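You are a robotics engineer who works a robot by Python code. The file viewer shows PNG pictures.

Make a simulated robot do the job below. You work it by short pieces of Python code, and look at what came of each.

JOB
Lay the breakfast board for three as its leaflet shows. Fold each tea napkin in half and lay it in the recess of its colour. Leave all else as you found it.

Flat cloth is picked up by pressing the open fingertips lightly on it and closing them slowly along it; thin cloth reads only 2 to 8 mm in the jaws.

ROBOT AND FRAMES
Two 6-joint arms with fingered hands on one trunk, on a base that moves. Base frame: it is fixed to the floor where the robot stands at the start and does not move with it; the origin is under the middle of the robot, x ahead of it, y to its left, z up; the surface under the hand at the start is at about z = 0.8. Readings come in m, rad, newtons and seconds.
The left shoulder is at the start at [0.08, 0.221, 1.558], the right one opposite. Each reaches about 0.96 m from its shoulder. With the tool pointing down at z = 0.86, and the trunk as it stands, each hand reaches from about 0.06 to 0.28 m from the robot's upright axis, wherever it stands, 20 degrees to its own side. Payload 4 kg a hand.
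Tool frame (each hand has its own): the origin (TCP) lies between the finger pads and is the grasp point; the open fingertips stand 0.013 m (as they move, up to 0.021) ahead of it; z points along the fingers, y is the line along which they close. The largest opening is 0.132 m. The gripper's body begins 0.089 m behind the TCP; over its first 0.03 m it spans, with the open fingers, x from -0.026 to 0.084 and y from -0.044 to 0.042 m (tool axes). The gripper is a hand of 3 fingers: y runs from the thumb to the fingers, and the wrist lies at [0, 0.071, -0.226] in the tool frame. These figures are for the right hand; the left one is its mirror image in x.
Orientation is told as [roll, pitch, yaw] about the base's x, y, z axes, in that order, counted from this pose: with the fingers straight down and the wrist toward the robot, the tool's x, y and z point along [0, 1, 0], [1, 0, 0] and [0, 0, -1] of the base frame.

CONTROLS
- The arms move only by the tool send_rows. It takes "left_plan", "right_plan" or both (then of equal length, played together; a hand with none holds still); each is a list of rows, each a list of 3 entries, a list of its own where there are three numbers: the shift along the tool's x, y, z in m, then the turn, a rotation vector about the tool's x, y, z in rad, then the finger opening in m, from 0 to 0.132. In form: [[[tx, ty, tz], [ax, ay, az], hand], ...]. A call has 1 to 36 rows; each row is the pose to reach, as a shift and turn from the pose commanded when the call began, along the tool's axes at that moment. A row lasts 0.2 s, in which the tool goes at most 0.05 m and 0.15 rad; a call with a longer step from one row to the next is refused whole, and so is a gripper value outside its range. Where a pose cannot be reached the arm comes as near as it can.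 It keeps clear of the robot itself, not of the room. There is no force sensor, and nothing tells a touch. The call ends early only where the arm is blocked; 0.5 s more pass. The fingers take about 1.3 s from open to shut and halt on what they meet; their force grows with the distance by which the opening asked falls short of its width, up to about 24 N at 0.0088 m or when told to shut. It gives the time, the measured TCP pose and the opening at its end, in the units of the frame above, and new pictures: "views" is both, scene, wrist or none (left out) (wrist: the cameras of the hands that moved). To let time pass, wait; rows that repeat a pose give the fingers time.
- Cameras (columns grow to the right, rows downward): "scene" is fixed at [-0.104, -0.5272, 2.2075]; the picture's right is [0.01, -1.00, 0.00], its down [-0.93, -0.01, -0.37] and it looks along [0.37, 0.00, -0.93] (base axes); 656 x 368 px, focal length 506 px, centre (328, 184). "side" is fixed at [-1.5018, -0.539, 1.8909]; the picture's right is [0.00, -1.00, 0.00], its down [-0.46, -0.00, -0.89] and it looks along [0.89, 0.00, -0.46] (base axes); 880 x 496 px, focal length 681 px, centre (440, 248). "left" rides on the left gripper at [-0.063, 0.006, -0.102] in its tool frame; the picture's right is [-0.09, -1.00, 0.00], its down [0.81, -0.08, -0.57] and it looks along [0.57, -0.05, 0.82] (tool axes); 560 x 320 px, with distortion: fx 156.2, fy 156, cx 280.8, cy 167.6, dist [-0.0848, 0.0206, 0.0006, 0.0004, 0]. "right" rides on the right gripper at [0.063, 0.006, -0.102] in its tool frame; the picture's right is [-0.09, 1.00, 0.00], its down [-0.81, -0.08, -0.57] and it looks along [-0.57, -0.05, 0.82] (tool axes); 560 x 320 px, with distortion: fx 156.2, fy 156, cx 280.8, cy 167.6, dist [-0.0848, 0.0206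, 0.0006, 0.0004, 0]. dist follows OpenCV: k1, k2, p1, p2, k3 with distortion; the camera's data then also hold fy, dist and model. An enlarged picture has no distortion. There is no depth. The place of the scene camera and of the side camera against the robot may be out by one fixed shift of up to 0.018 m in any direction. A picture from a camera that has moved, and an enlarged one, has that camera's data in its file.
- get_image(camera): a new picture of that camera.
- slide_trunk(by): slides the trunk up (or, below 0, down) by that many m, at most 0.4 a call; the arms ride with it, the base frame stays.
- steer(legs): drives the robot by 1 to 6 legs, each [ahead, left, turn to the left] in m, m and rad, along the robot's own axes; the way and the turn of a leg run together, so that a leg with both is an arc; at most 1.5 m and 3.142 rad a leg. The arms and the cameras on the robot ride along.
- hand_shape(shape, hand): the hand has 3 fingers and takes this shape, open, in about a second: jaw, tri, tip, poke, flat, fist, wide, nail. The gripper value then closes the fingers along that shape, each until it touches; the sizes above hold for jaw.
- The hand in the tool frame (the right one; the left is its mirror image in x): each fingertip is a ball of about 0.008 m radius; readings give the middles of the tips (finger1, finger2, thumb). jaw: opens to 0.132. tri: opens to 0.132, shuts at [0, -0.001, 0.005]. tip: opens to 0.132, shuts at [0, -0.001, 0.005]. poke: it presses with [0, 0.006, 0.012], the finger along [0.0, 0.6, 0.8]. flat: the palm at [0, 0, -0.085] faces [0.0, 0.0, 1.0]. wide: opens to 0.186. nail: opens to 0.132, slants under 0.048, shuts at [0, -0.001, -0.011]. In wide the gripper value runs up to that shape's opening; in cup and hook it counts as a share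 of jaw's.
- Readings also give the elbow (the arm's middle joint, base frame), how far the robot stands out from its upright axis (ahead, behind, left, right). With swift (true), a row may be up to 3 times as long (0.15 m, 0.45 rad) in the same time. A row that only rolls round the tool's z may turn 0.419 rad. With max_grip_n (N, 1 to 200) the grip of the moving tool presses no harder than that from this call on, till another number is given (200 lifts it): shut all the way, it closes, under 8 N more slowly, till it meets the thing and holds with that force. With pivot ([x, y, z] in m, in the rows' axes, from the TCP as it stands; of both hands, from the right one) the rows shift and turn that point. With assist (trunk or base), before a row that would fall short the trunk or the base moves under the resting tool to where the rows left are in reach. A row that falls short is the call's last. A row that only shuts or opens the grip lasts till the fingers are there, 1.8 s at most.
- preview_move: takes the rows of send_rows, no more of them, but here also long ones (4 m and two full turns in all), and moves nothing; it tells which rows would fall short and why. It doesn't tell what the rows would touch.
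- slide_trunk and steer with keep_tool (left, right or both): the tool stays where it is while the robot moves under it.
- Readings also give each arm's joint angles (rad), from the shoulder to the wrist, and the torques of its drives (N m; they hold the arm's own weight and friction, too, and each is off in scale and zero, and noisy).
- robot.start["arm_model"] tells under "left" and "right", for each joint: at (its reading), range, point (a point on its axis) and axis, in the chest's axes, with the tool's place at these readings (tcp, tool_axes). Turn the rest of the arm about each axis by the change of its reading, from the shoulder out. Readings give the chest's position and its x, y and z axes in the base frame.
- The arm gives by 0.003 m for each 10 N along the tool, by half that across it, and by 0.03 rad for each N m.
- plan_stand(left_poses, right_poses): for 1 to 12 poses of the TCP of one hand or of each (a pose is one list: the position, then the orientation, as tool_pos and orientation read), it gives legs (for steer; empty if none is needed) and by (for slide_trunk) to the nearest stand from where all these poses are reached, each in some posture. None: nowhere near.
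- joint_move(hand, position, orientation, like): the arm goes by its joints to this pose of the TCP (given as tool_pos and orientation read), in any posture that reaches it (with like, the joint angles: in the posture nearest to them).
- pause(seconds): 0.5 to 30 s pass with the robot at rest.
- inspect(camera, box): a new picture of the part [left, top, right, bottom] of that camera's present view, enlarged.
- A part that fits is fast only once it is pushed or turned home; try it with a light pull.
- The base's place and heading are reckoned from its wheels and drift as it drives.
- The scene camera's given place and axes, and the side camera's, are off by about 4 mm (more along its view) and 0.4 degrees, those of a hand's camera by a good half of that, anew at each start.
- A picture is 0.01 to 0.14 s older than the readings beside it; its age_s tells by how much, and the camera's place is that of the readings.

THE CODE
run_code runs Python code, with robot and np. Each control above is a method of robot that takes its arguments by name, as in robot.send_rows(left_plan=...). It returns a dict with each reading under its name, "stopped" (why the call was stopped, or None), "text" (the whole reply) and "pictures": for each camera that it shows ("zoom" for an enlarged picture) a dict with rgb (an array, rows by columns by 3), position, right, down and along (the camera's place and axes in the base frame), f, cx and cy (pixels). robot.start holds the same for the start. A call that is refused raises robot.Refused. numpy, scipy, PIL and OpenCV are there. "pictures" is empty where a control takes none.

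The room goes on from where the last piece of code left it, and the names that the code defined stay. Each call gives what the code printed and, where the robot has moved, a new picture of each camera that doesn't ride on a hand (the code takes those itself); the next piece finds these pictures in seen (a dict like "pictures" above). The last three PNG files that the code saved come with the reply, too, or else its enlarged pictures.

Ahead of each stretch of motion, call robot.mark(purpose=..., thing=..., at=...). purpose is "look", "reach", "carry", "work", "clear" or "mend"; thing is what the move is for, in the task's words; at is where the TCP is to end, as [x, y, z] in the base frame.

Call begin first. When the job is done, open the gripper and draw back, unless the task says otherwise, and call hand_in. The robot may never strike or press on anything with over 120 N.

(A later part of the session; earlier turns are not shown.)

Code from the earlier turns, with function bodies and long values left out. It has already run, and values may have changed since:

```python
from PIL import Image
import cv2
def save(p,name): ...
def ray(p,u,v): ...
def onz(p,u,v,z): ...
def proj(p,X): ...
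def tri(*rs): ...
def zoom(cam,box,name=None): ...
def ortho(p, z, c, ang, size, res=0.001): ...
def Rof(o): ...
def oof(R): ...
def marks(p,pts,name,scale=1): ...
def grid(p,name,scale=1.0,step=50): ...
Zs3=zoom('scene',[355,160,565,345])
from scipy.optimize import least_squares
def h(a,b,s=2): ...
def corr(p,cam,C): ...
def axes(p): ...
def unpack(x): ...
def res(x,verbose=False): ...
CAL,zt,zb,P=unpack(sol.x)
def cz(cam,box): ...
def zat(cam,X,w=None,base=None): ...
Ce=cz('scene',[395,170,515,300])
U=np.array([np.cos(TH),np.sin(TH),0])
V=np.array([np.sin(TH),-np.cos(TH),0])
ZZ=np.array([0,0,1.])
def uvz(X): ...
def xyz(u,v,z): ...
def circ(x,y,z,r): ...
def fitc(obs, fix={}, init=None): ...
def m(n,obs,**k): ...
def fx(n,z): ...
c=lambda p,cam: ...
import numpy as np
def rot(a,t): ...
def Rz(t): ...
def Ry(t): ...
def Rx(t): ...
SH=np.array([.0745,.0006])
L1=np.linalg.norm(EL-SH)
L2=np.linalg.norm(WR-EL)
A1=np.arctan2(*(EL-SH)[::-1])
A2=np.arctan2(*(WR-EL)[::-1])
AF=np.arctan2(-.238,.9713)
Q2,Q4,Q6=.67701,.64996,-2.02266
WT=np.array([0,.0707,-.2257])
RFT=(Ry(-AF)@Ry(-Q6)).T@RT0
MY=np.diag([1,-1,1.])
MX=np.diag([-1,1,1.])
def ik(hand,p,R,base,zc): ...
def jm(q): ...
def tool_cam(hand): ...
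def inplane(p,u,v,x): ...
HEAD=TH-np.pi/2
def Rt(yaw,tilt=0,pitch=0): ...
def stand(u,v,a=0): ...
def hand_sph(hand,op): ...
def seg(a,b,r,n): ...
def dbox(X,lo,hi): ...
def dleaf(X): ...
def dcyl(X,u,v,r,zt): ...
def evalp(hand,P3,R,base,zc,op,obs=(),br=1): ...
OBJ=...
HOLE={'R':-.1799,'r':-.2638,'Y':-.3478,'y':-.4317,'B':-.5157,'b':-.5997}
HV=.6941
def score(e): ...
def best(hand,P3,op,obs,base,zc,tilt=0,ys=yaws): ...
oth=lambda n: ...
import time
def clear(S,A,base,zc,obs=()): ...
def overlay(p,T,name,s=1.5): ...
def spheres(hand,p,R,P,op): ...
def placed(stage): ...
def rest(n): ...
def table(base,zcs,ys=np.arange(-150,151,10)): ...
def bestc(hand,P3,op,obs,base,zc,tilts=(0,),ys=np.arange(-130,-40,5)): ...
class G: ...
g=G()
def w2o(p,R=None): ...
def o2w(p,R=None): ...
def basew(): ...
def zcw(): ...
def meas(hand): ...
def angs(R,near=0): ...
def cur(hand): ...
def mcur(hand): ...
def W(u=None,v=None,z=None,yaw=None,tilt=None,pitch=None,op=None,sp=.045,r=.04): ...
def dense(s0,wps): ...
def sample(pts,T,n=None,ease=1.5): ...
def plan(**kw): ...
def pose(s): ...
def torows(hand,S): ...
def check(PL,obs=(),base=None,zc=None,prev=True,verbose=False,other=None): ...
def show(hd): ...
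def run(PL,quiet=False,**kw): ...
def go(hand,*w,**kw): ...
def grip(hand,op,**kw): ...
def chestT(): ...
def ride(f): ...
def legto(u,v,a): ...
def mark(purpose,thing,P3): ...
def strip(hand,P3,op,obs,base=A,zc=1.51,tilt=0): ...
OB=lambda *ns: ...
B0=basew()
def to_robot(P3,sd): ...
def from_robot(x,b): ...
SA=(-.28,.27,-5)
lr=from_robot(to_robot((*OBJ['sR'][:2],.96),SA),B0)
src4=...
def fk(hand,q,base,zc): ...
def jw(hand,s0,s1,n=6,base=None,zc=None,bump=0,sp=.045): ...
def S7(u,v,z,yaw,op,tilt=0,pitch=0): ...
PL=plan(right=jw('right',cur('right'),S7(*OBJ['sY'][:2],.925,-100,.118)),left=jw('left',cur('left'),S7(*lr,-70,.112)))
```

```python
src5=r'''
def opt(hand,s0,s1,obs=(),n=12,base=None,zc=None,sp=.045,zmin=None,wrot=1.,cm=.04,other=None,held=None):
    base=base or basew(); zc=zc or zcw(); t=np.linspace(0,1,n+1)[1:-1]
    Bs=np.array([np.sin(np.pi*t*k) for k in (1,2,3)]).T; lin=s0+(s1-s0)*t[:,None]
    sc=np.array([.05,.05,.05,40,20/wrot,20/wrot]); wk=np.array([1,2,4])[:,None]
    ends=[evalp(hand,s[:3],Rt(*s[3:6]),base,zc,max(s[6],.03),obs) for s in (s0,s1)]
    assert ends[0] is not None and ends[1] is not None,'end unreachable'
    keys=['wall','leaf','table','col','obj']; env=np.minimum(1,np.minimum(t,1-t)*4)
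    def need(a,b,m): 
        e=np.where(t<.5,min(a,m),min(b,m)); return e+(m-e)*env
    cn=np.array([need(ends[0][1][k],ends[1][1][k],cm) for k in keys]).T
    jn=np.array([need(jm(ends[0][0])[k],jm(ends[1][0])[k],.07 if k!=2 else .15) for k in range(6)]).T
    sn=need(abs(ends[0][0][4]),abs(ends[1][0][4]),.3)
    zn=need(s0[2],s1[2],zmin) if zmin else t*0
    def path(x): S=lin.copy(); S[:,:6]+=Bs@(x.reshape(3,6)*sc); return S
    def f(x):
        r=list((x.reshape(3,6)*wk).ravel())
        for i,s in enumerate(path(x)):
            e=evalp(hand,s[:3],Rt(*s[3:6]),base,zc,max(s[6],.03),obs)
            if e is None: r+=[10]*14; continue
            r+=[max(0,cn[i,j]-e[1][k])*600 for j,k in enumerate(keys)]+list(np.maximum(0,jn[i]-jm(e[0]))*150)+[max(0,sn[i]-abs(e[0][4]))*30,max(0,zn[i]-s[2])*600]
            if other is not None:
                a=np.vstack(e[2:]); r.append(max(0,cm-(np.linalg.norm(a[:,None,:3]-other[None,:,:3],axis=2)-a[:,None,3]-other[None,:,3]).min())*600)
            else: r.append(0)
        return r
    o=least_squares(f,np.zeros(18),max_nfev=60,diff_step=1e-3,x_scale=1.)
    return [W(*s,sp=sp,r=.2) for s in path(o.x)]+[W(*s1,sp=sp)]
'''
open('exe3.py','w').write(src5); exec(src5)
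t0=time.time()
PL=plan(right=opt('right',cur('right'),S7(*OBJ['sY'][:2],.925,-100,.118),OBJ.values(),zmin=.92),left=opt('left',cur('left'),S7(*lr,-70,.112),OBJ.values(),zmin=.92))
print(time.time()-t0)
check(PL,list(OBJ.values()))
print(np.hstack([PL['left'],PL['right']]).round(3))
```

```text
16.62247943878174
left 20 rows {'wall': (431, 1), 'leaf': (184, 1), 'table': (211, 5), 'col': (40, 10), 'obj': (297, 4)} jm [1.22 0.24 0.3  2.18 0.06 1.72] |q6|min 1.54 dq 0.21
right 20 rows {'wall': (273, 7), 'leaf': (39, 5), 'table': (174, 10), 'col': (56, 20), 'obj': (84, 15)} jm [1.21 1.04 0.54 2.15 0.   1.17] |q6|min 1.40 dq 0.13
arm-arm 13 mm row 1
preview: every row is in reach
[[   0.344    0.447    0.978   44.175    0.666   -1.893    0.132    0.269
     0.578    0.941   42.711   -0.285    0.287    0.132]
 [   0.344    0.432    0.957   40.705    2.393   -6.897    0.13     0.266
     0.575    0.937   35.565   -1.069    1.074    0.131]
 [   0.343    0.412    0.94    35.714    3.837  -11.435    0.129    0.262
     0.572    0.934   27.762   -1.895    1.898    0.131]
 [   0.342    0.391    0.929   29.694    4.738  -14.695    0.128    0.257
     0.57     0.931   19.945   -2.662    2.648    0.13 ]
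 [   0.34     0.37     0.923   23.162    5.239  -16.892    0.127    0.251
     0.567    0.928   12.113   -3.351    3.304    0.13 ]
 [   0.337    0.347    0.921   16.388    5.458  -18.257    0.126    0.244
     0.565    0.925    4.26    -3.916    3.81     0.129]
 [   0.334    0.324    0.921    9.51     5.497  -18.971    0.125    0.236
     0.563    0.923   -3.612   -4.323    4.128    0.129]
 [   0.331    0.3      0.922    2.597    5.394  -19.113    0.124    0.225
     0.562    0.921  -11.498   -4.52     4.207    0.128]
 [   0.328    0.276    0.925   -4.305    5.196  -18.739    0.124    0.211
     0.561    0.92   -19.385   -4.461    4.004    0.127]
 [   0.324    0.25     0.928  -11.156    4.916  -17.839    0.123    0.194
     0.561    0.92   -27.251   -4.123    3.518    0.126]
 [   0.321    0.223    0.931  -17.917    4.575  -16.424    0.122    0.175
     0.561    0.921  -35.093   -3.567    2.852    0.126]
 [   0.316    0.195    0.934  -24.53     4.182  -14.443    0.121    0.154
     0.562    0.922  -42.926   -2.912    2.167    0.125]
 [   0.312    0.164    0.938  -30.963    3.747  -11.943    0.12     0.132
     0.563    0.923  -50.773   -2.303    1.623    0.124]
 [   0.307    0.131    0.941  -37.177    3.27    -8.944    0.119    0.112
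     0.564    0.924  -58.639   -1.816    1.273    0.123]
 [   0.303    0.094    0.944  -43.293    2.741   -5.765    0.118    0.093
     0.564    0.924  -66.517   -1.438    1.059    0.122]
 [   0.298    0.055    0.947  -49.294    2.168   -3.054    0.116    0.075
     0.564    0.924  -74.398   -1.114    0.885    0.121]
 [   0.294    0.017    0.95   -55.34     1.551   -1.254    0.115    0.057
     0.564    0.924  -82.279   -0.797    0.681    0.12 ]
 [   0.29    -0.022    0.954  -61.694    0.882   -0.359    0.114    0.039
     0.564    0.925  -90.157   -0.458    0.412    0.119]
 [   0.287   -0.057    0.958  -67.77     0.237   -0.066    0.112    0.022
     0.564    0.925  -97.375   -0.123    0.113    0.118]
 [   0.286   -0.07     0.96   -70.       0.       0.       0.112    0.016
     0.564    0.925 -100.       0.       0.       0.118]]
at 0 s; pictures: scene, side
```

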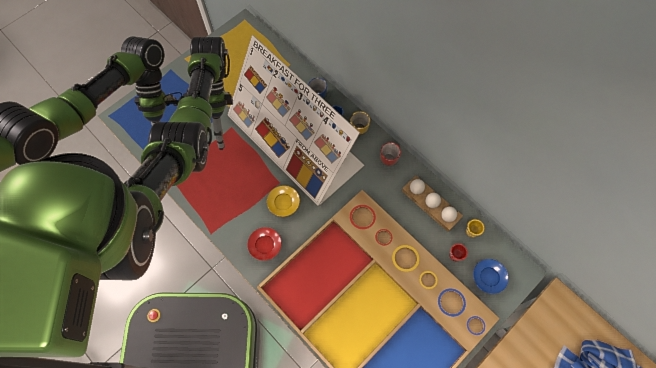

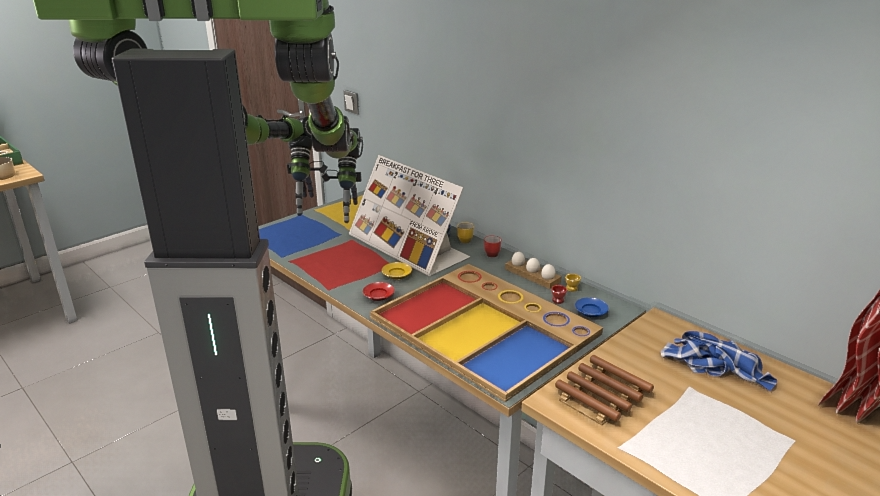

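```python
mark('reach','yellow saucer',(*OBJ['sY'][:2],.83))
run(PL)
r=ride(lambda: robot.slide_trunk(by=-0.047))
show('left');show('right'); print(r['text'])
HR=zoom('right',[140,30,420,250]); grid(HR,'a.png',2)
```

```text
right meas [   0.0158    0.5627    0.9278 -100.2213   -0.1146    0.        0.1188] err [-0.0004 -0.0012  0.0028 -0.2213 -0.1146  0.    ] 
   tips [[0.012, 0.0663, 0.0041], [-0.0129, 0.0672, 0.0053], [0.0, -0.0682, 0.004]] q [0.66, -0.11, 0.0, 1.707, 0.67, -1.395, 1.827] zc 1.5591
left meas [  0.2854  -0.0737   0.9608 -70.1992  -0.1719  -0.2865   0.1137] err [-0.0004 -0.0037  0.0008 -0.1992 -0.1719 -0.2865] 
   tips [[-0.0119, 0.0643, 0.0046], [0.0121, 0.064, 0.0051], [0.0004, -0.0643, 0.0045]] q [-0.651, -0.916, 0.0, 2.267, -0.675, -1.532, -1.272] zc 1.5591
stopped None base uv [-0.001   0.0003] a 45.14 zc 1.5115
left meas [  0.2856  -0.0735   0.9157 -70.1983  -0.0573  -0.0573   0.1137] err [-0.0002 -0.0034  0.0033 -0.1983 -0.0573 -0.0573] 
   tips [[-0.0119, 0.0643, 0.0046], [0.0121, 0.064, 0.0051], [0.0004, -0.0643, 0.0045]] q [-0.668, -0.916, 0.0, 2.269, -0.675, -1.545, -1.262] zc 1.5115
right meas [   0.0161    0.5626    0.8811 -100.1067    0.        0.        0.1188] err [-0.0001 -0.0013  0.0037 -0.1067  0.      0.    ] 
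   tips [[0.012, 0.0663, 0.0041], [-0.0129, 0.0672, 0.0053], [0.0, -0.0682, 0.004]] q [0.658, -0.11, 0.0, 1.71, 0.67, -1.396, 1.829] zc 1.5115
time: 5.7
left_tool_pos: [0.1514, 0.2531, 0.9157]
left_orientation: [-0.001, -0.001, -2.016]
left_opening: 0.1137
left_shape: jaw
left_fingertips: [[-0.0119, 0.0643, 0.0046], [0.0121, 0.064, 0.0051], [0.0004, -0.0643, 0.0045]]
left_joint angles: [-0.668, -0.916, 0.0, 2.269, -0.675, -1.545, -1.262]
left_joint torques: [-0.24, -7.3, -0.66, 5.88, -0.63, -0.2, -0.01]
left_elbow: [-0.138, 0.3925, 1.2549]
right_tool_pos: [0.4071, -0.3886, 0.8811]
right_orientation: [0.0, 0.0, -2.538]
right_opening: 0.1188
right_shape: jaw
right_fingertips: [[0.012, 0.0663, 0.0041], [-0.0129, 0.0672, 0.0053], [0.0, -0.0682, 0.004]]
right_joint angles: [0.658, -0.11, 0.0, 1.71, 0.67, -1.396, 1.829]
right_joint torques: [-0.24, 9.38, 0.73, 6.47, 0.53, 0.2, 0.08]
right_elbow: [0.0775, -0.2199, 1.1365]
trunk travel left (down, up): [-0.764, 0.076]
robot x, y, heading: [0.0033, 0.0003, -0.003]
stands out: [0.477, 0.29, 0.47, 0.494]
chest position: [-0.0005, -0.0009, 1.5115]
chest axes: [[1.0, 0.0, -0.0005], [0.0, 1.0, -0.0001], [0.0005, 0.0001, 1.0]]
at 6 s; pictures: scene, side, a.png
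```

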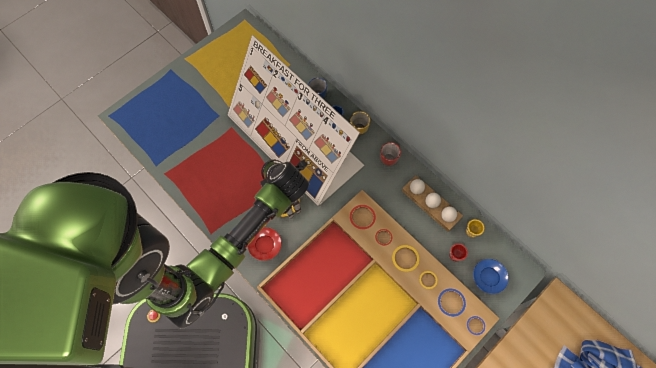

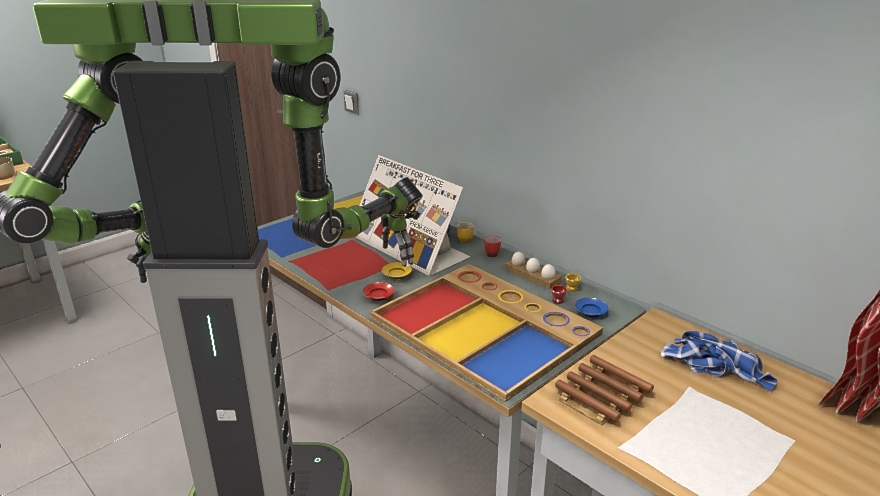

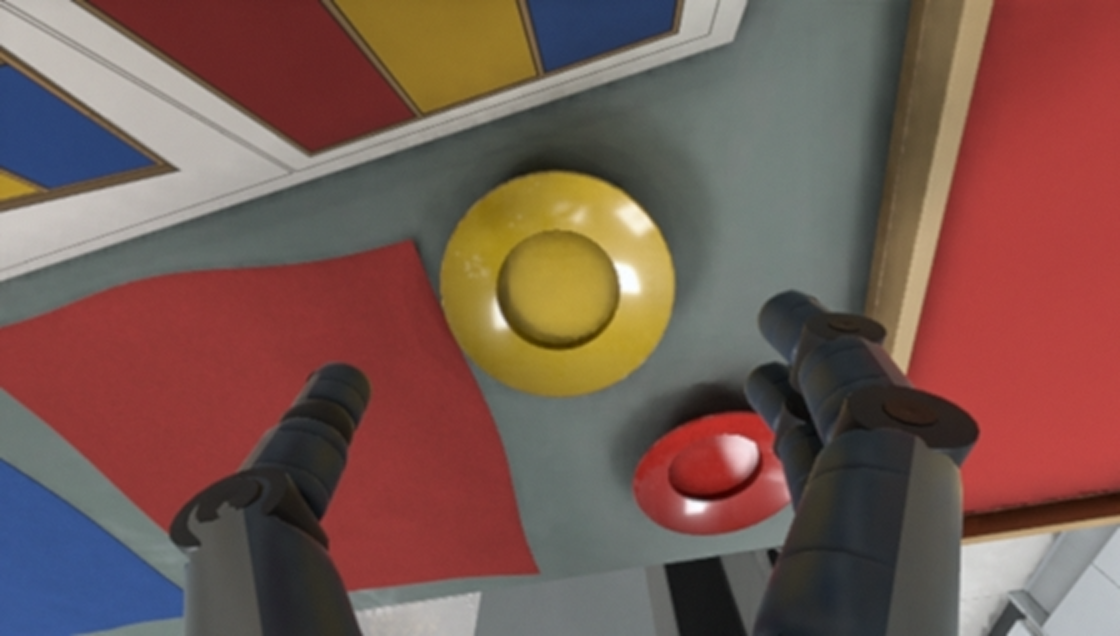

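```python
from scipy.ndimage import map_coordinates, gaussian_filter
def hcam(p,hand):
    q=corr(p,hand,CAL); B=Rz(g.T[2]).T
    q['position']=o2w(q['position'])
    for k in ['right','down','along']: q[k]=B@q[k]
    return q
def hz(hand,box=(140,30,420,250)): return hcam(zoom(hand,box),hand)
def edgefit(p,u,v,z,r,free='uv',win=.005,arc=None,iters=3,draw=None,n=90):
    im=gaussian_filter(p['rgb'].astype(float),(.7,.7,0)); d=dict(u=u,v=v,z=z,r=r)
    a=np.linspace(0,2*np.pi,n,endpoint=False) if arc is None else np.radians(np.linspace(*arc,n))
    for it in range(iters):
        w=win if it==0 else min(win,.002); rs=d['r']+np.linspace(-w,w,41)
        X=((d['u']+np.cos(a)[:,None]*rs)[...,None]*U+(d['v']+np.sin(a)[:,None]*rs)[...,None]*V+d['z']*ZZ)
        uv=proj(p,X); H_,W_=im.shape[:2]
        ok=((uv[...,0]>2)&(uv[...,0]<W_-2)&(uv[...,1]>2)&(uv[...,1]<H_-2)).all(1)
        I_=np.stack([map_coordinates(im[...,c],[uv[...,1]-.5,uv[...,0]-.5],order=3,mode='nearest') for c in range(3)],-1)
        C_=np.concatenate([(I_-I_.mean(-1,keepdims=True))*1.5,I_.mean(-1,keepdims=True)*.4],-1)
        gr=np.linalg.norm(np.gradient(C_,axis=1),axis=-1); k=gr[:,1:-1].argmax(1)+1
        pts=uv[np.arange(n),k][ok]
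        def f(x):
            e={**d,**dict(zip(free,x))}; Q=uvz(np.array([onz(p,*q,e['z']) for q in pts]))
            return (np.hypot(Q[:,0]-e['u'],Q[:,1]-e['v'])-e['r'])*1000
        o=least_squares(f,[d[k] for k in free],loss='cauchy',f_scale=.4,x_scale=.001); d.update(zip(free,o.x))
    if draw is not None:
        s=draw.shape[1]/p['rgb'].shape[1]
        for q in pts: cv2.circle(draw,(int(q[0]*s),int(q[1]*s)),1,(0,255,0),-1)
        for q in proj(p,circ(*xyz(d['u'],d['v'],0)[:2],d['z'],d['r']))[::4]: cv2.circle(draw,(int(q[0]*s),int(q[1]*s)),1,(255,0,255),-1)
    return np.array([d[k] for k in 'uvzr']),round(float(np.median(np.abs(o.fun))),2),round(float((np.abs(o.fun)<.7).mean()),2)
def big(p,s=2): return cv2.resize(p['rgb'],None,fx=s,fy=s,interpolation=cv2.INTER_CUBIC)
def put(im,name): Image.fromarray(im).save(name)
def anchor(*hs):
    for hd in hs or ['left','right']: g.cmd[hd]=(meas(hd)[0],g.cmd[hd][1])
anchor()
HRc=hcam(HR,'right'); im=big(HRc)
print(edgefit(HRc,*OBJ['sY'][:2],.822,.048,'uvr',draw=im))
print(edgefit(HRc,*OBJ['sY'][:2],.822,.048,'uvz'))
print(edgefit(HRc,*OBJ['sR'][:2],.822,.048,'uv',draw=im))
for n,uv in [('rC',(413,240)),('rB',(540,573))]: print(n,uvz(onz(HRc,*h(*uv),.801)))
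put(im,'a.png')
NP1=cz('scene',[90,0,300,240])
im=ortho(NP1,.801,xyz(.35,.64,0)[:2],HEAD,(.66,.66),.0006); put(im,'b.png')
```

```text
(array([0.0171, 0.5634, 0.822 , 0.0477]), 0.2, 1.0)
(array([0.0173, 0.5629, 0.8208, 0.048 ]), 0.2, 1.0)
(array([-0.0422,  0.4389,  0.822 ,  0.048 ]), 0.3, 0.72)
rC [0.072  0.5988 0.801 ]
rB [0.0918 0.3492 0.801 ]
at 6 s; pictures: a.png, b.png
```

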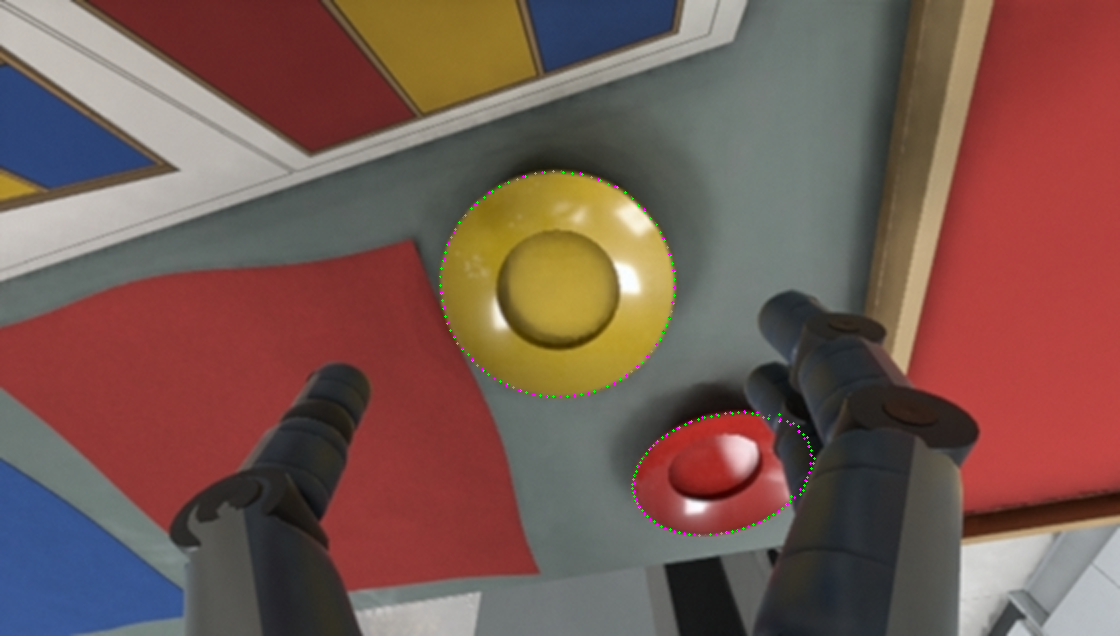

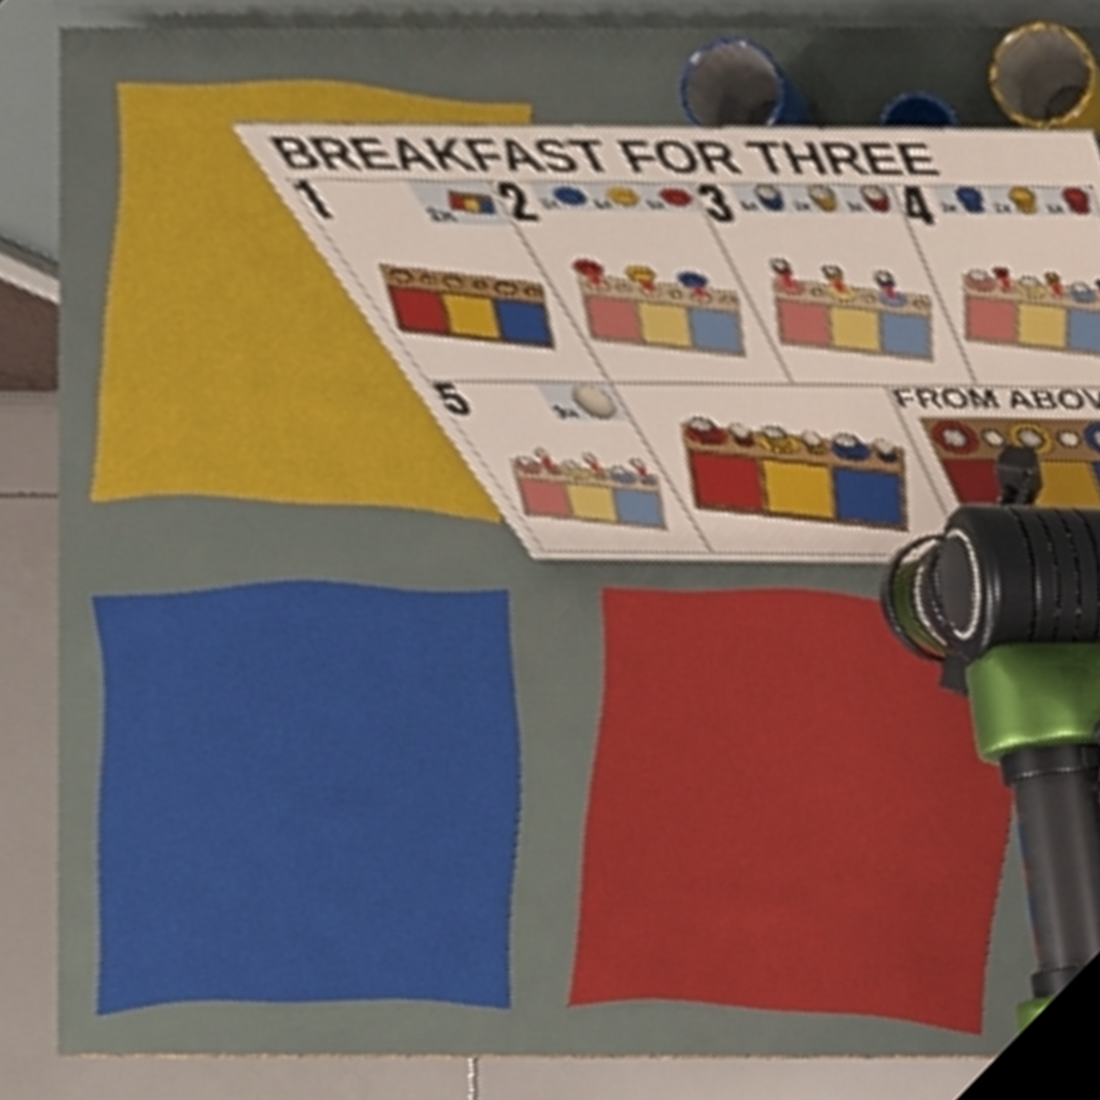

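```python
mark('reach','yellow saucer',(.0168,.5635,.823))
go('right',W(.0168,.5635,.823,op=.114,sp=.02))
grip('right',.08,max_grip_n=10)
p=hz('right'); im=big(p); print(edgefit(p,.0168,.5635,.822,.048,'uv',draw=im), edgefit(p,.0168,.5635,.822,.048,'uvz')); put(im,'a.png')
grid(zat('side',xyz(.0168,.5635,.84),110),'b.png',1)
```

```text
right meas [   0.0161    0.5648    0.8234 -100.1067   -0.1146    0.        0.1141] err [-0.0007  0.0013  0.0004 -0.1067 -0.1146  0.    ] 
   tips [[0.0119, 0.0649, 0.0054], [-0.0123, 0.0652, 0.0046], [0.0, -0.0659, 0.0041]] q [0.66, -0.08, 0.0, 1.51, 0.696, -1.265, 1.716] zc 1.5117
right meas [   0.0162    0.5648    0.8229 -100.1067   -0.       -0.0573    0.0889] err [-0.0006  0.0013 -0.0001 -0.1067 -0.     -0.0573] 
   tips [[0.0115, 0.0522, 0.0051], [-0.0116, 0.0509, 0.0049], [-0.0003, -0.052, 0.0043]] q [0.66, -0.08, 0.0, 1.508, 0.696, -1.264, 1.716] zc 1.5117
(array([0.0159, 0.5628, 0.822 , 0.048 ]), 0.19, 0.88) (array([0.0159, 0.563 , 0.8223, 0.048 ]), 0.13, 0.88)
at 8 s; pictures: scene, side, a.png, b.png
```

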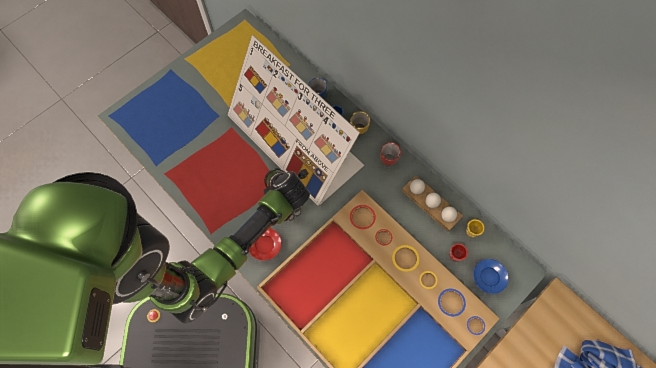

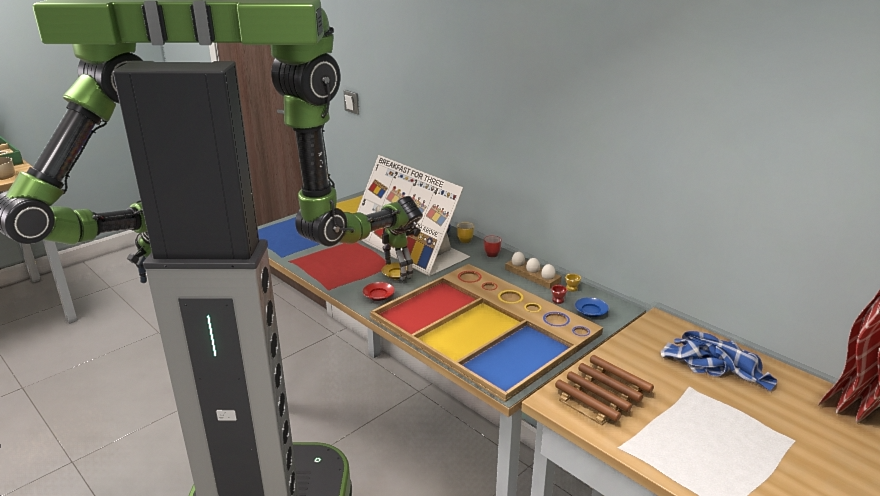

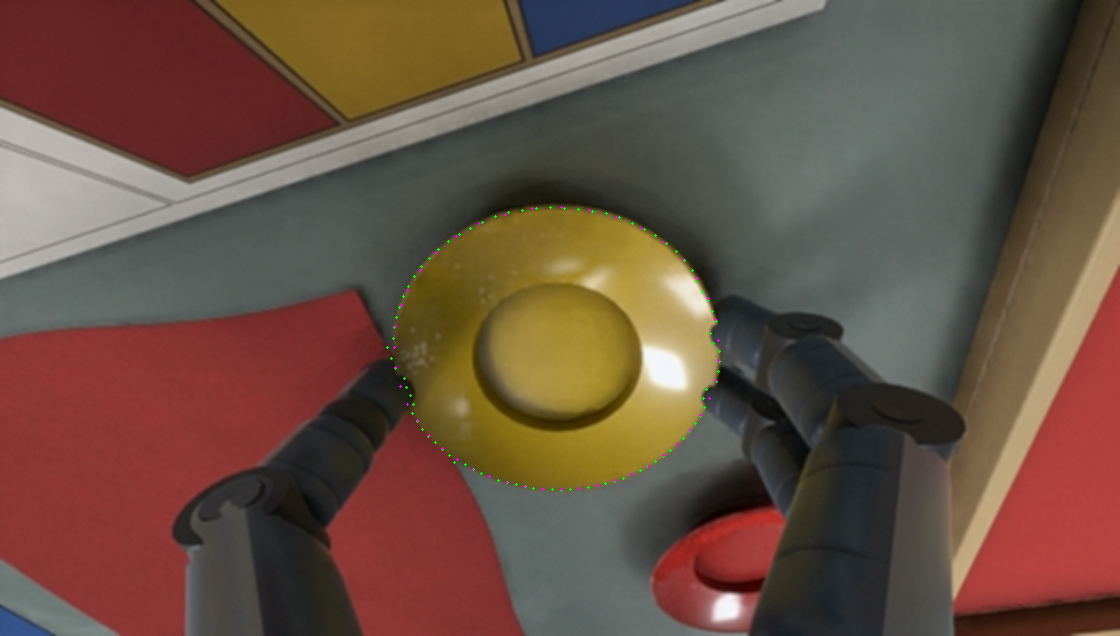

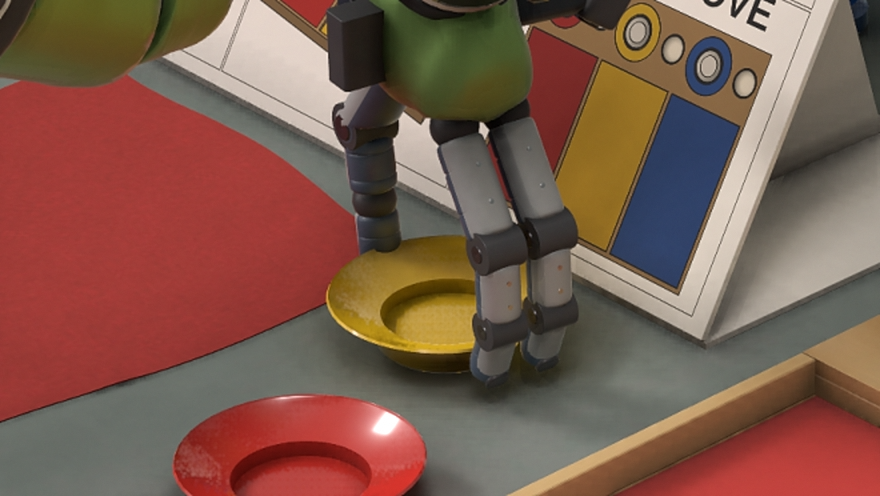

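```python
hy=from_robot(to_robot((HOLE['Y'],HV,.91),SA),basew()); print(hy)
mark('carry','yellow saucer',(HOLE['Y'],HV,.84))
go('right',W(z=.863,sp=.015))
def held(hand,dz,r,name='a.png',box=(140,30,420,250),**k):
    p=hz(hand,box); im=big(p); m_=mcur(hand)
    a=edgefit(p,m_[0],m_[1],m_[2]+dz,r,'uvz',draw=im,**k); b=edgefit(p,m_[0],m_[1],m_[2]+dz,r,'uv',**k)
    print('held offset uvz',a[0][:3]-m_[:3],a[1:],'| fixed z',b[0][:2]-m_[:2],b[1:]); put(im,name); return p,im,a[0][:3]-m_[:3]
held('right',-.001,.048)
grid(zat('side',xyz(.0168,.5635,.87),110),'b.png',1)
PL=plan(right=[W(.03,.55,.895,r=.03),W(*hy,-85)])
check(PL,OB('sR'))
```

```text
[0.281  0.3242 0.91  ]
right meas [   0.0157    0.5629    0.8618 -100.1067    0.        0.        0.0889] err [-0.0011 -0.0006 -0.0012 -0.1067  0.      0.    ] 
   tips [[0.0115, 0.0522, 0.0051], [-0.0116, 0.0509, 0.0049], [-0.0003, -0.052, 0.0043]] q [0.66, -0.105, 0.0, 1.648, 0.677, -1.353, 1.792] zc 1.5117
held offset uvz [0.0005 0.0003 0.0001] (0.15, 0.89) | fixed z [ 0.001  -0.0001] (0.49, 0.7)
right 10 rows {'wall': (328, 1), 'leaf': (52, 1), 'table': (131, 1), 'col': (17, 4), 'obj': (61, 1)} jm [1.24 0.91 0.67 2.2  0.63 0.38] |q6|min 1.07 dq 0.14
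arm-arm 266 mm row 3
preview: every row is in reach
at 10 s; pictures: scene, side, a.png, b.png
```

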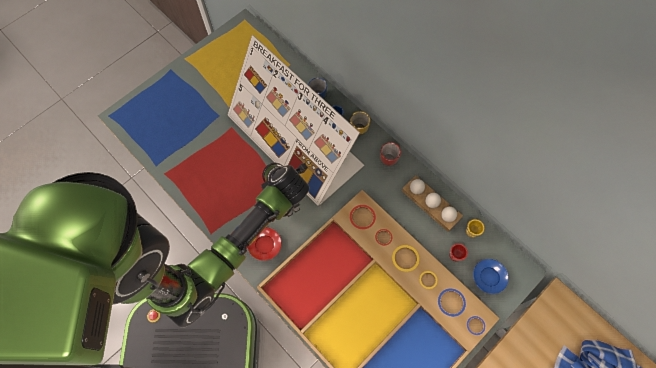

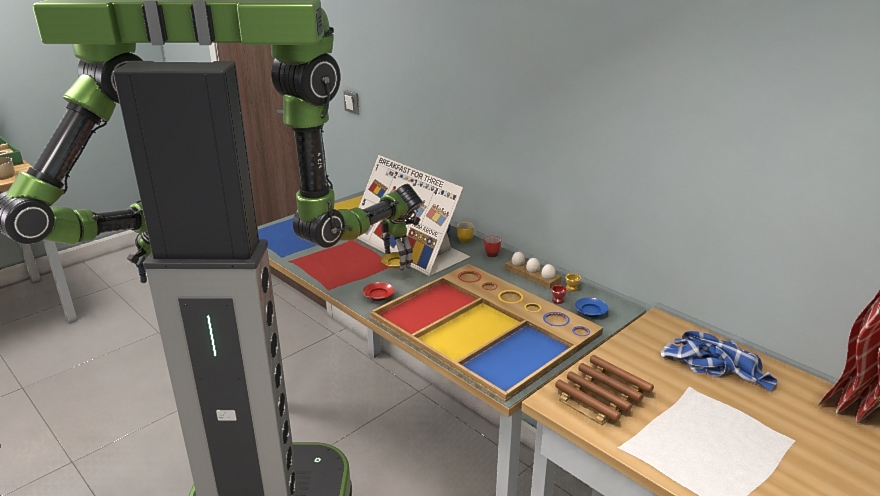

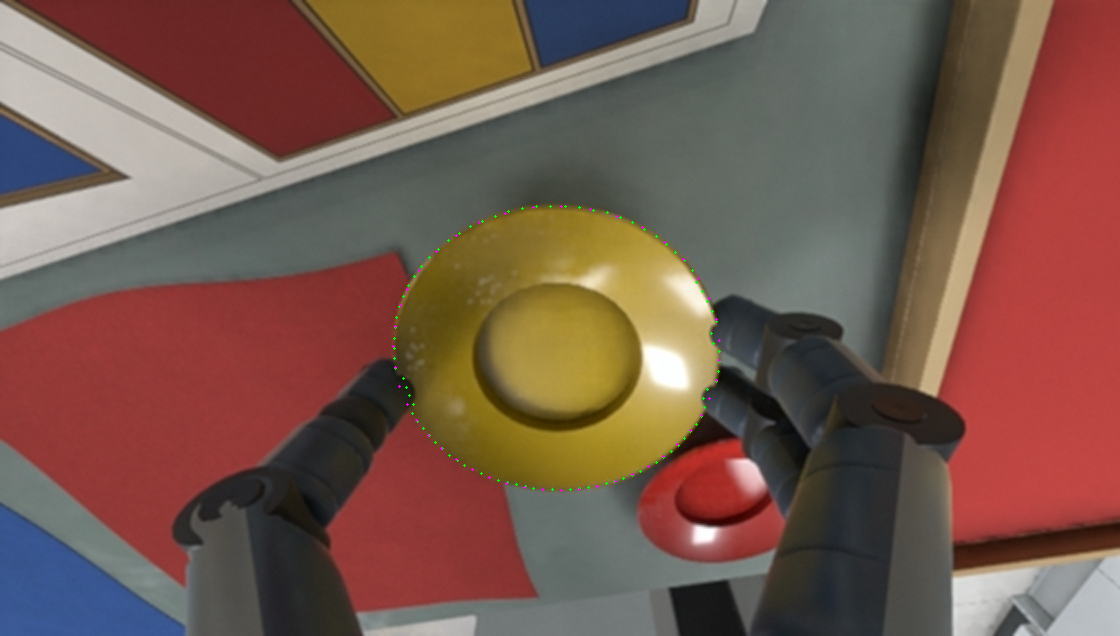

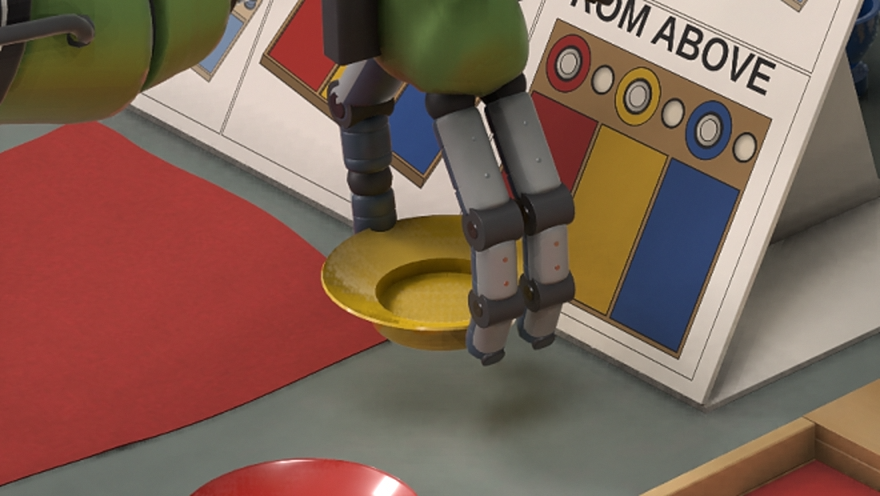

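```python
PL=plan(right=[W(.07,.55,.90,-95,r=.08),W(.20,.47,.91,-82,r=.15),W(*hy,-70)])
check(PL,OB('sR'))
leg=legto(-.27,.10,-5); print(leg)
run(PL)
r=ride(lambda: robot.steer(legs=[leg])); print(r['text']); print({k:v for k,v in r['pictures']['scene'].items() if k!='rgb'})
show('right')
```

```text
right 10 rows {'wall': (326, 1), 'leaf': (49, 1), 'table': (126, 1), 'col': (41, 9), 'obj': (62, 1)} jm [1.26 1.04 0.77 2.19 0.62 0.69] |q6|min 1.19 dq 0.12
arm-arm 275 mm row 6
preview: every row is in reach
[0.0014825887596799467, -0.29621188070443394, -0.8750751466783472]
right meas [  0.2799   0.3243   0.9071 -69.912   -0.0573  -0.1719   0.0885] err [-0.0012  0.     -0.0029  0.088  -0.0573 -0.1719] 
   tips [[0.012, 0.0516, 0.0053], [-0.0116, 0.0509, 0.0049], [-0.0003, -0.052, 0.0043]] q [-0.372, -0.11, 0.0, 1.789, 0.497, -1.18, 2.309] zc 1.5109
stopped None base uv [-0.2717  0.1045] a -4.37 zc 1.5118
time: 15.6
left_tool_pos: [0.1709, -0.2178, 0.9148]
left_orientation: [0.001, 0.002, -2.886]
left_opening: 0.1137
left_shape: jaw
left_fingertips: [[-0.0119, 0.0643, 0.0046], [0.0121, 0.064, 0.0051], [0.0004, -0.0643, 0.0045]]
left_joint angles: [-0.681, -0.916, 0.0, 2.264, -0.677, -1.548, -1.246]
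left_joint torques: [-0.44, -7.13, -0.59, 6.27, -0.61, -0.34, -0.04]
left_elbow: [0.0986, 0.0866, 1.2511]
right_tool_pos: [0.1293, -0.6144, 0.9072]
right_orientation: [-0.002, -0.002, -2.883]
right_opening: 0.0884
right_shape: jaw
right_fingertips: [[0.012, 0.0516, 0.0053], [-0.0116, 0.0509, 0.0049], [-0.0003, -0.052, 0.0043]]
right_joint angles: [-0.37, -0.112, 0.0, 1.789, 0.501, -1.182, 2.307]
right_joint torques: [0.01, 10.51, 0.91, 7.42, 0.43, 0.43, 0.13]
right_elbow: [-0.2383, -0.4633, 1.1353]
trunk travel left (down, up): [-0.764, 0.076]
robot x, y, heading: [-0.1199, -0.265, -0.867]
stands out: [0.51, 0.29, 0.473, 0.314]
chest position: [-0.1197, -0.2654, 1.5118]
chest axes: [[0.6431, -0.7658, -0.0005], [0.7658, 0.6431, 0.0], [0.0003, -0.0004, 1.0]]
{'position': array([-0.1041, -0.5271,  2.2075]), 'right': array([ 0.0109, -0.9999,  0.    ]), 'down': array([-0.927 , -0.0101, -0.3748]), 'along': array([ 0.3748,  0.0041, -0.9271]), 'f': 505.5, 'cx': 328.0, 'cy': 184.0, 'age_s': 0.083}
right meas [  -0.3402    0.5277    0.9072 -119.874    -0.1146   -0.1146    0.0884] err [-0.0044  0.0027 -0.0037 -0.3704 -0.1146 -0.1146] 
   tips [[0.012, 0.0516, 0.0053], [-0.0116, 0.0509, 0.0049], [-0.0003, -0.052, 0.0043]] q [-0.37, -0.112, 0.0, 1.789, 0.501, -1.182, 2.307] zc 1.5118
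at 16 s; pictures: scene, side
```

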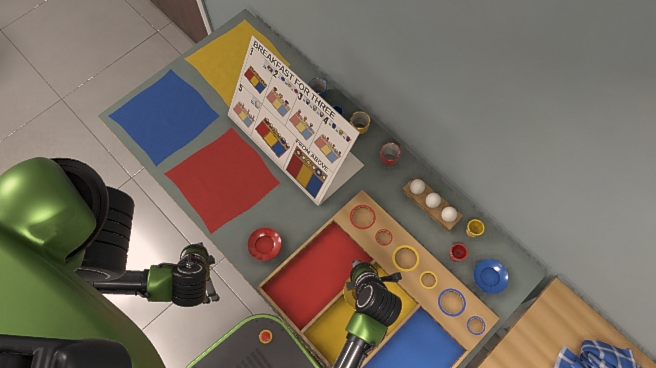

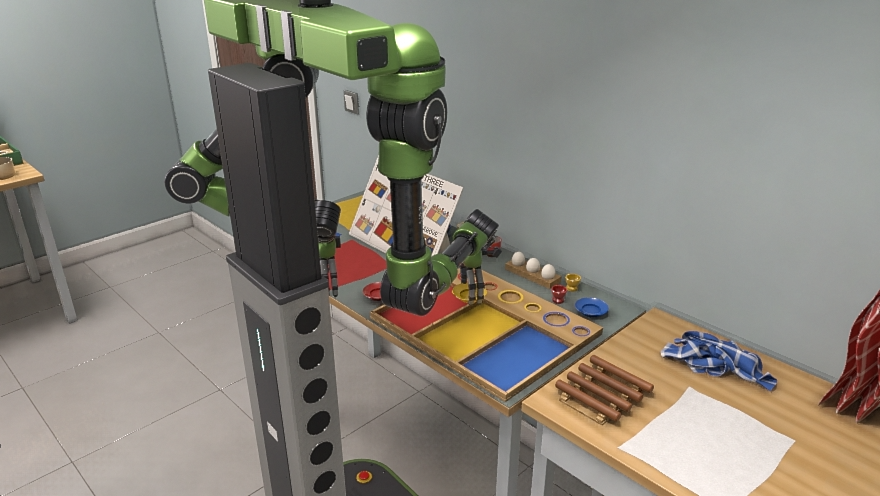

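```python
def chead(): a=g.st['chest axes'][0]; return np.arctan2(a[1],a[0])
def basew():
    c=g.st['chest position']; p=o2w([c[0],c[1],0]); return (p[0],p[1],chead()-g.T[2])
def chestT(): return np.array(g.st['chest position']),Rz(chead())
for hd in ['left','right']:
    g.cmd[hd]=(g.cmd[hd][0],Rz(-0.8722+0.864)@g.cmd[hd][1]) if False else g.cmd[hd]
def reor(hd):
    m_=mcur(hd); c=cur(hd); g.yaw[hd]=m_[3]; g.cmd[hd]=(meas(hd)[0],w2o(np.zeros(3),Rt(m_[3],c[4],c[5]))[1])
reor('left');reor('right')
FULL=(0,0,560,320)
pr_=hz('right',(60,0,500,250)); pl_=hz('left',(60,0,500,250))
LM=[(HOLE[k],HV,.825,.0375 if k in 'RYB' else .0245) for k in 'RrYyBb']+[(*OBJ['sR'][:2],.822,.048),(*OBJ['sB'][:2],.822,.048)]
def drawLM(p,LM,s=2):
    im=big(p,s)
    for u,v,z,r in LM:
        X=circ(*xyz(u,v,0)[:2],z,r)
        if ((X-p['position'])@p['along']).min()<.02: continue
        for q in proj(p,X)[::4]: cv2.circle(im,(int(q[0]*s),int(q[1]*s)),1,(0,255,255),-1)
    return im
put(drawLM(pr_,LM),'a.png');put(drawLM(pl_,LM),'b.png')
for k in 'RrYyBb': print(k,edgefit(Ce if k in 'RrYy' else corr(Zs3,'scene',CAL),HOLE[k],HV,.825,.0375 if k in 'RYB' else .024,'uvr',win=.003))
```

```text
R (array([-0.1796,  0.6942,  0.825 ,  0.0373]), 0.03, 1.0)
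r (array([-0.2636,  0.6941,  0.825 ,  0.0243]), 0.04, 1.0)
Y (array([-0.3477,  0.6941,  0.825 ,  0.0374]), 0.05, 1.0)
y (array([-0.4317,  0.6941,  0.825 ,  0.0244]), 0.05, 1.0)
B (array([-0.5159,  0.694 ,  0.825 ,  0.0373]), 0.05, 1.0)
b (array([-0.6001,  0.694 ,  0.825 ,  0.0245]), 0.06, 1.0)
at 16 s; pictures: a.png, b.png
```

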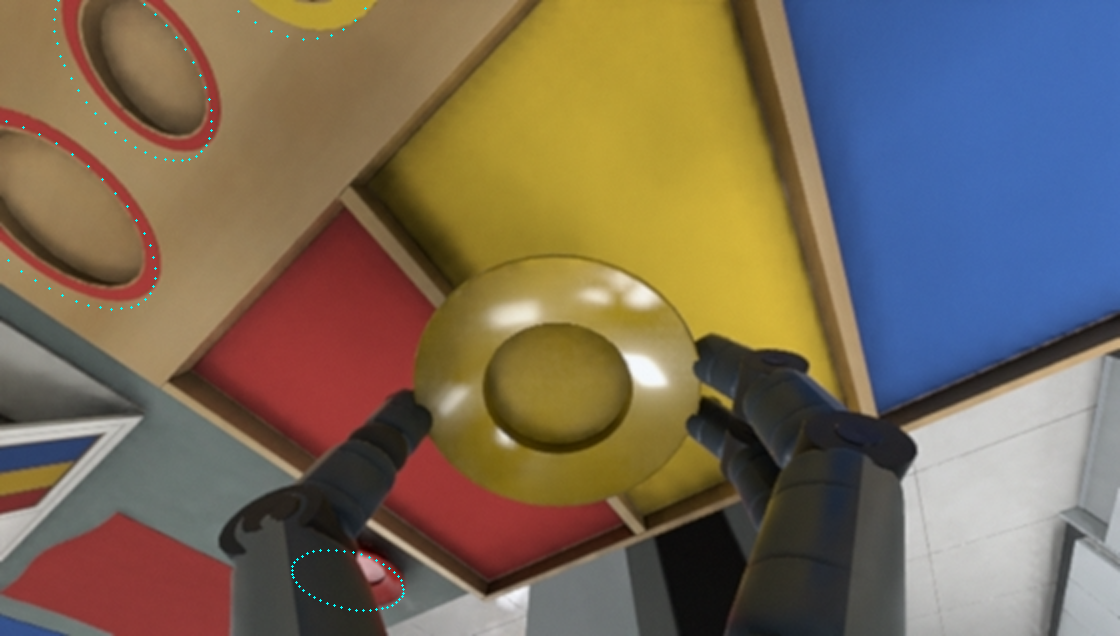

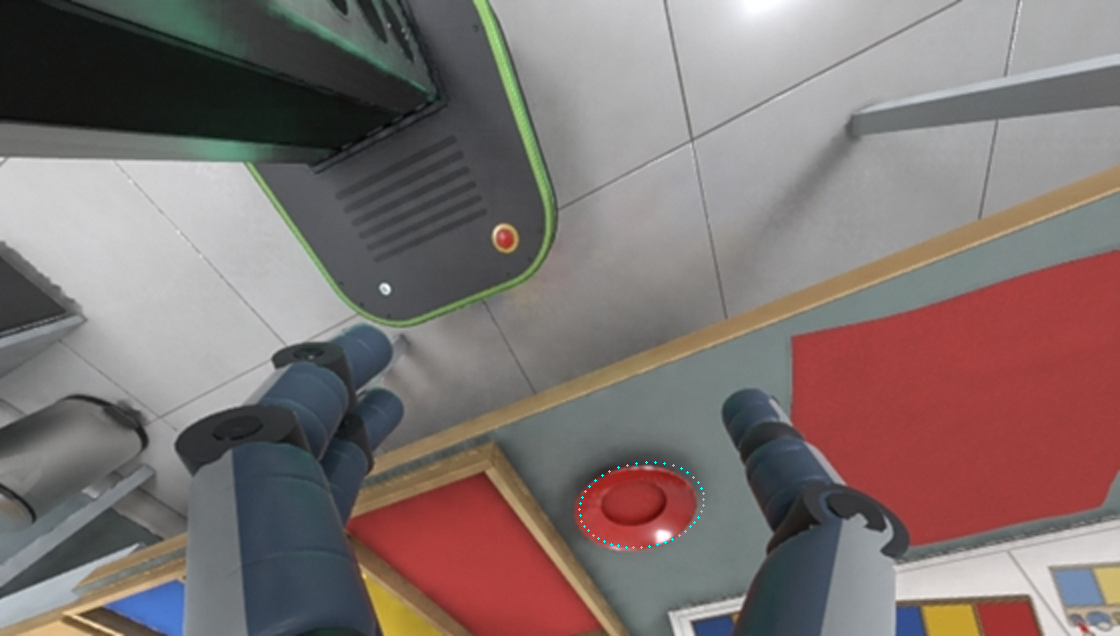

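```python
def localize(pairs,wth=1.,w=None):
    tr=np.array([xyz(*a[:2],0)[:2] for a,b in pairs]); ms=np.array([xyz(*b[:2],0)[:2] for a,b in pairs]); w=np.ones(len(tr)) if w is None else np.array(w)
    c=tr.mean(0)
    def f(x): return np.r_[(((tr-c)@Rz(x[2])[:2,:2].T+c+x[:2]-ms)*w[:,None]).ravel()/.001, x[2]/.02*wth]
    o=least_squares(f,[0,0,0],x_scale=.001); x=o.x; B=Rz(x[2])[:2,:2]; t=c+x[:2]-B@c
    g.T=np.r_[Rz(g.T[2])[:2,:2]@t+g.T[:2],g.T[2]+x[2]]
    b=basew(); print('shift',uvz([x[0],x[1],0])[:2],'deg %.2f'%np.degrees(x[2]),'res mm',o.fun[:-1].round(1),'base',uvz([b[0],b[1],0])[:2],'%.2f'%np.degrees(b[2]-HEAD))
im=big(pr_)
a=edgefit(pr_,HOLE['r']-.006,HV,.825,.0244,win=.003,draw=im); b=edgefit(pr_,HOLE['R']-.006,HV,.825,.0373,win=.003,draw=im); c_=edgefit(pl_,OBJ['sR'][0]-.005,OBJ['sR'][1],.822,.048,win=.004)
print(a,b,c_); put(im,'a.png')
nb=uvz(onz(pl_,*h(792,336),.801)); print(nb)
print('leg FL',uvz(onz(pl_,*h(852,125),0)),uvz(onz(pl_,*h(862,137),0)),'leg FR',uvz(onz(pl_,*h(408,338),0)))
localize([((HOLE['r'],HV),a[0]),((HOLE['R'],HV),b[0]),(OBJ['sR'],c_[0]),((.0913,.3493),nb)])
print(legto(*SA))
```

```text
(array([-0.2698,  0.6938,  0.825 ,  0.0244]), 0.09, 1.0) (array([-0.186 ,  0.6945,  0.825 ,  0.0373]), 0.11, 1.0) (array([-0.0472,  0.4411,  0.822 ,  0.048 ]), 0.26, 0.78)
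[0.0868 0.3525 0.801 ]
leg FL [0.5908 0.4056 0.    ] [0.6105 0.4371 0.    ] leg FR [-0.5878  0.3903  0.    ]
shift [-0.0054  0.0012] deg -0.38 res mm [ 0.  -0.6 -0.  -0.4  0.2  0.2 -0.2  0.8] base [-0.2693  0.1044] -4.28
[0.16592832763509935, 0.0027326233395439906, -0.012524141510796172]
at 16 s; pictures: a.png
```

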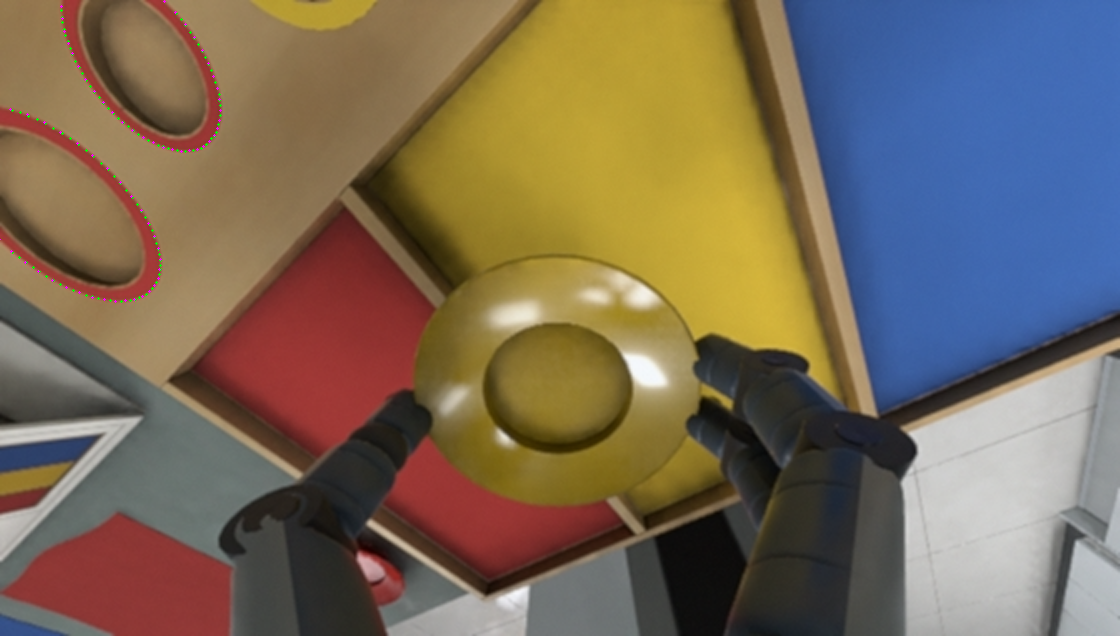

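```python
mark('carry','yellow saucer',(HOLE['Y'],HV,.907))
r=ride(lambda: robot.steer(legs=[legto(*SA)])); print(r['text'][:200]); show('right'); show('left')
pr_=hz('right',(60,0,500,250)); pl_=hz('left',(60,0,500,250))
LM=[(HOLE[k],HV,.825,.0373 if k in 'RYB' else .0244) for k in 'RrYyBb']+[(*OBJ['sR'][:2],.822,.048),(*OBJ['sB'][:2],.822,.048)]
put(drawLM(pr_,LM),'a.png');put(drawLM(pl_,LM),'b.png')
```

```text
stopped None base uv [-0.2784  0.2732] a -4.99 zc 1.5116
time: 17.7
left_tool_pos: [0.2806, -0.3486, 0.9153]
left_orientation: [0.001, 0.0, -2.899]
left_opening: 0.1137
left_shape: jaw
left_fingertips: [[-0.0119, 0.0643, 0.0046], [0.0121, 0.064, 0.0051], [0
right meas [  -0.3495    0.6941    0.9069 -120.177    -0.2865   -0.1146    0.0884] err [-0.0003 -0.0019 -0.0001  0.0244 -0.2865 -0.1146] 
   tips [[0.012, 0.0516, 0.0053], [-0.0116, 0.0509, 0.0049], [-0.0003, -0.052, 0.0043]] q [-0.37, -0.11, 0.0, 1.789, 0.501, -1.182, 2.307] zc 1.5116
left meas [  -0.0409    0.4435    0.9153 -120.4056    0.0573    0.        0.1137] err [-0.0016 -0.0016  0.0007 -0.0324  0.0573  0.    ] 
   tips [[-0.0119, 0.0643, 0.0046], [0.0121, 0.064, 0.0051], [0.0004, -0.0643, 0.0045]] q [-0.681, -0.916, 0.0, 2.264, -0.677, -1.548, -1.246] zc 1.5116
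at 18 s; pictures: scene, side, a.png, b.png
```

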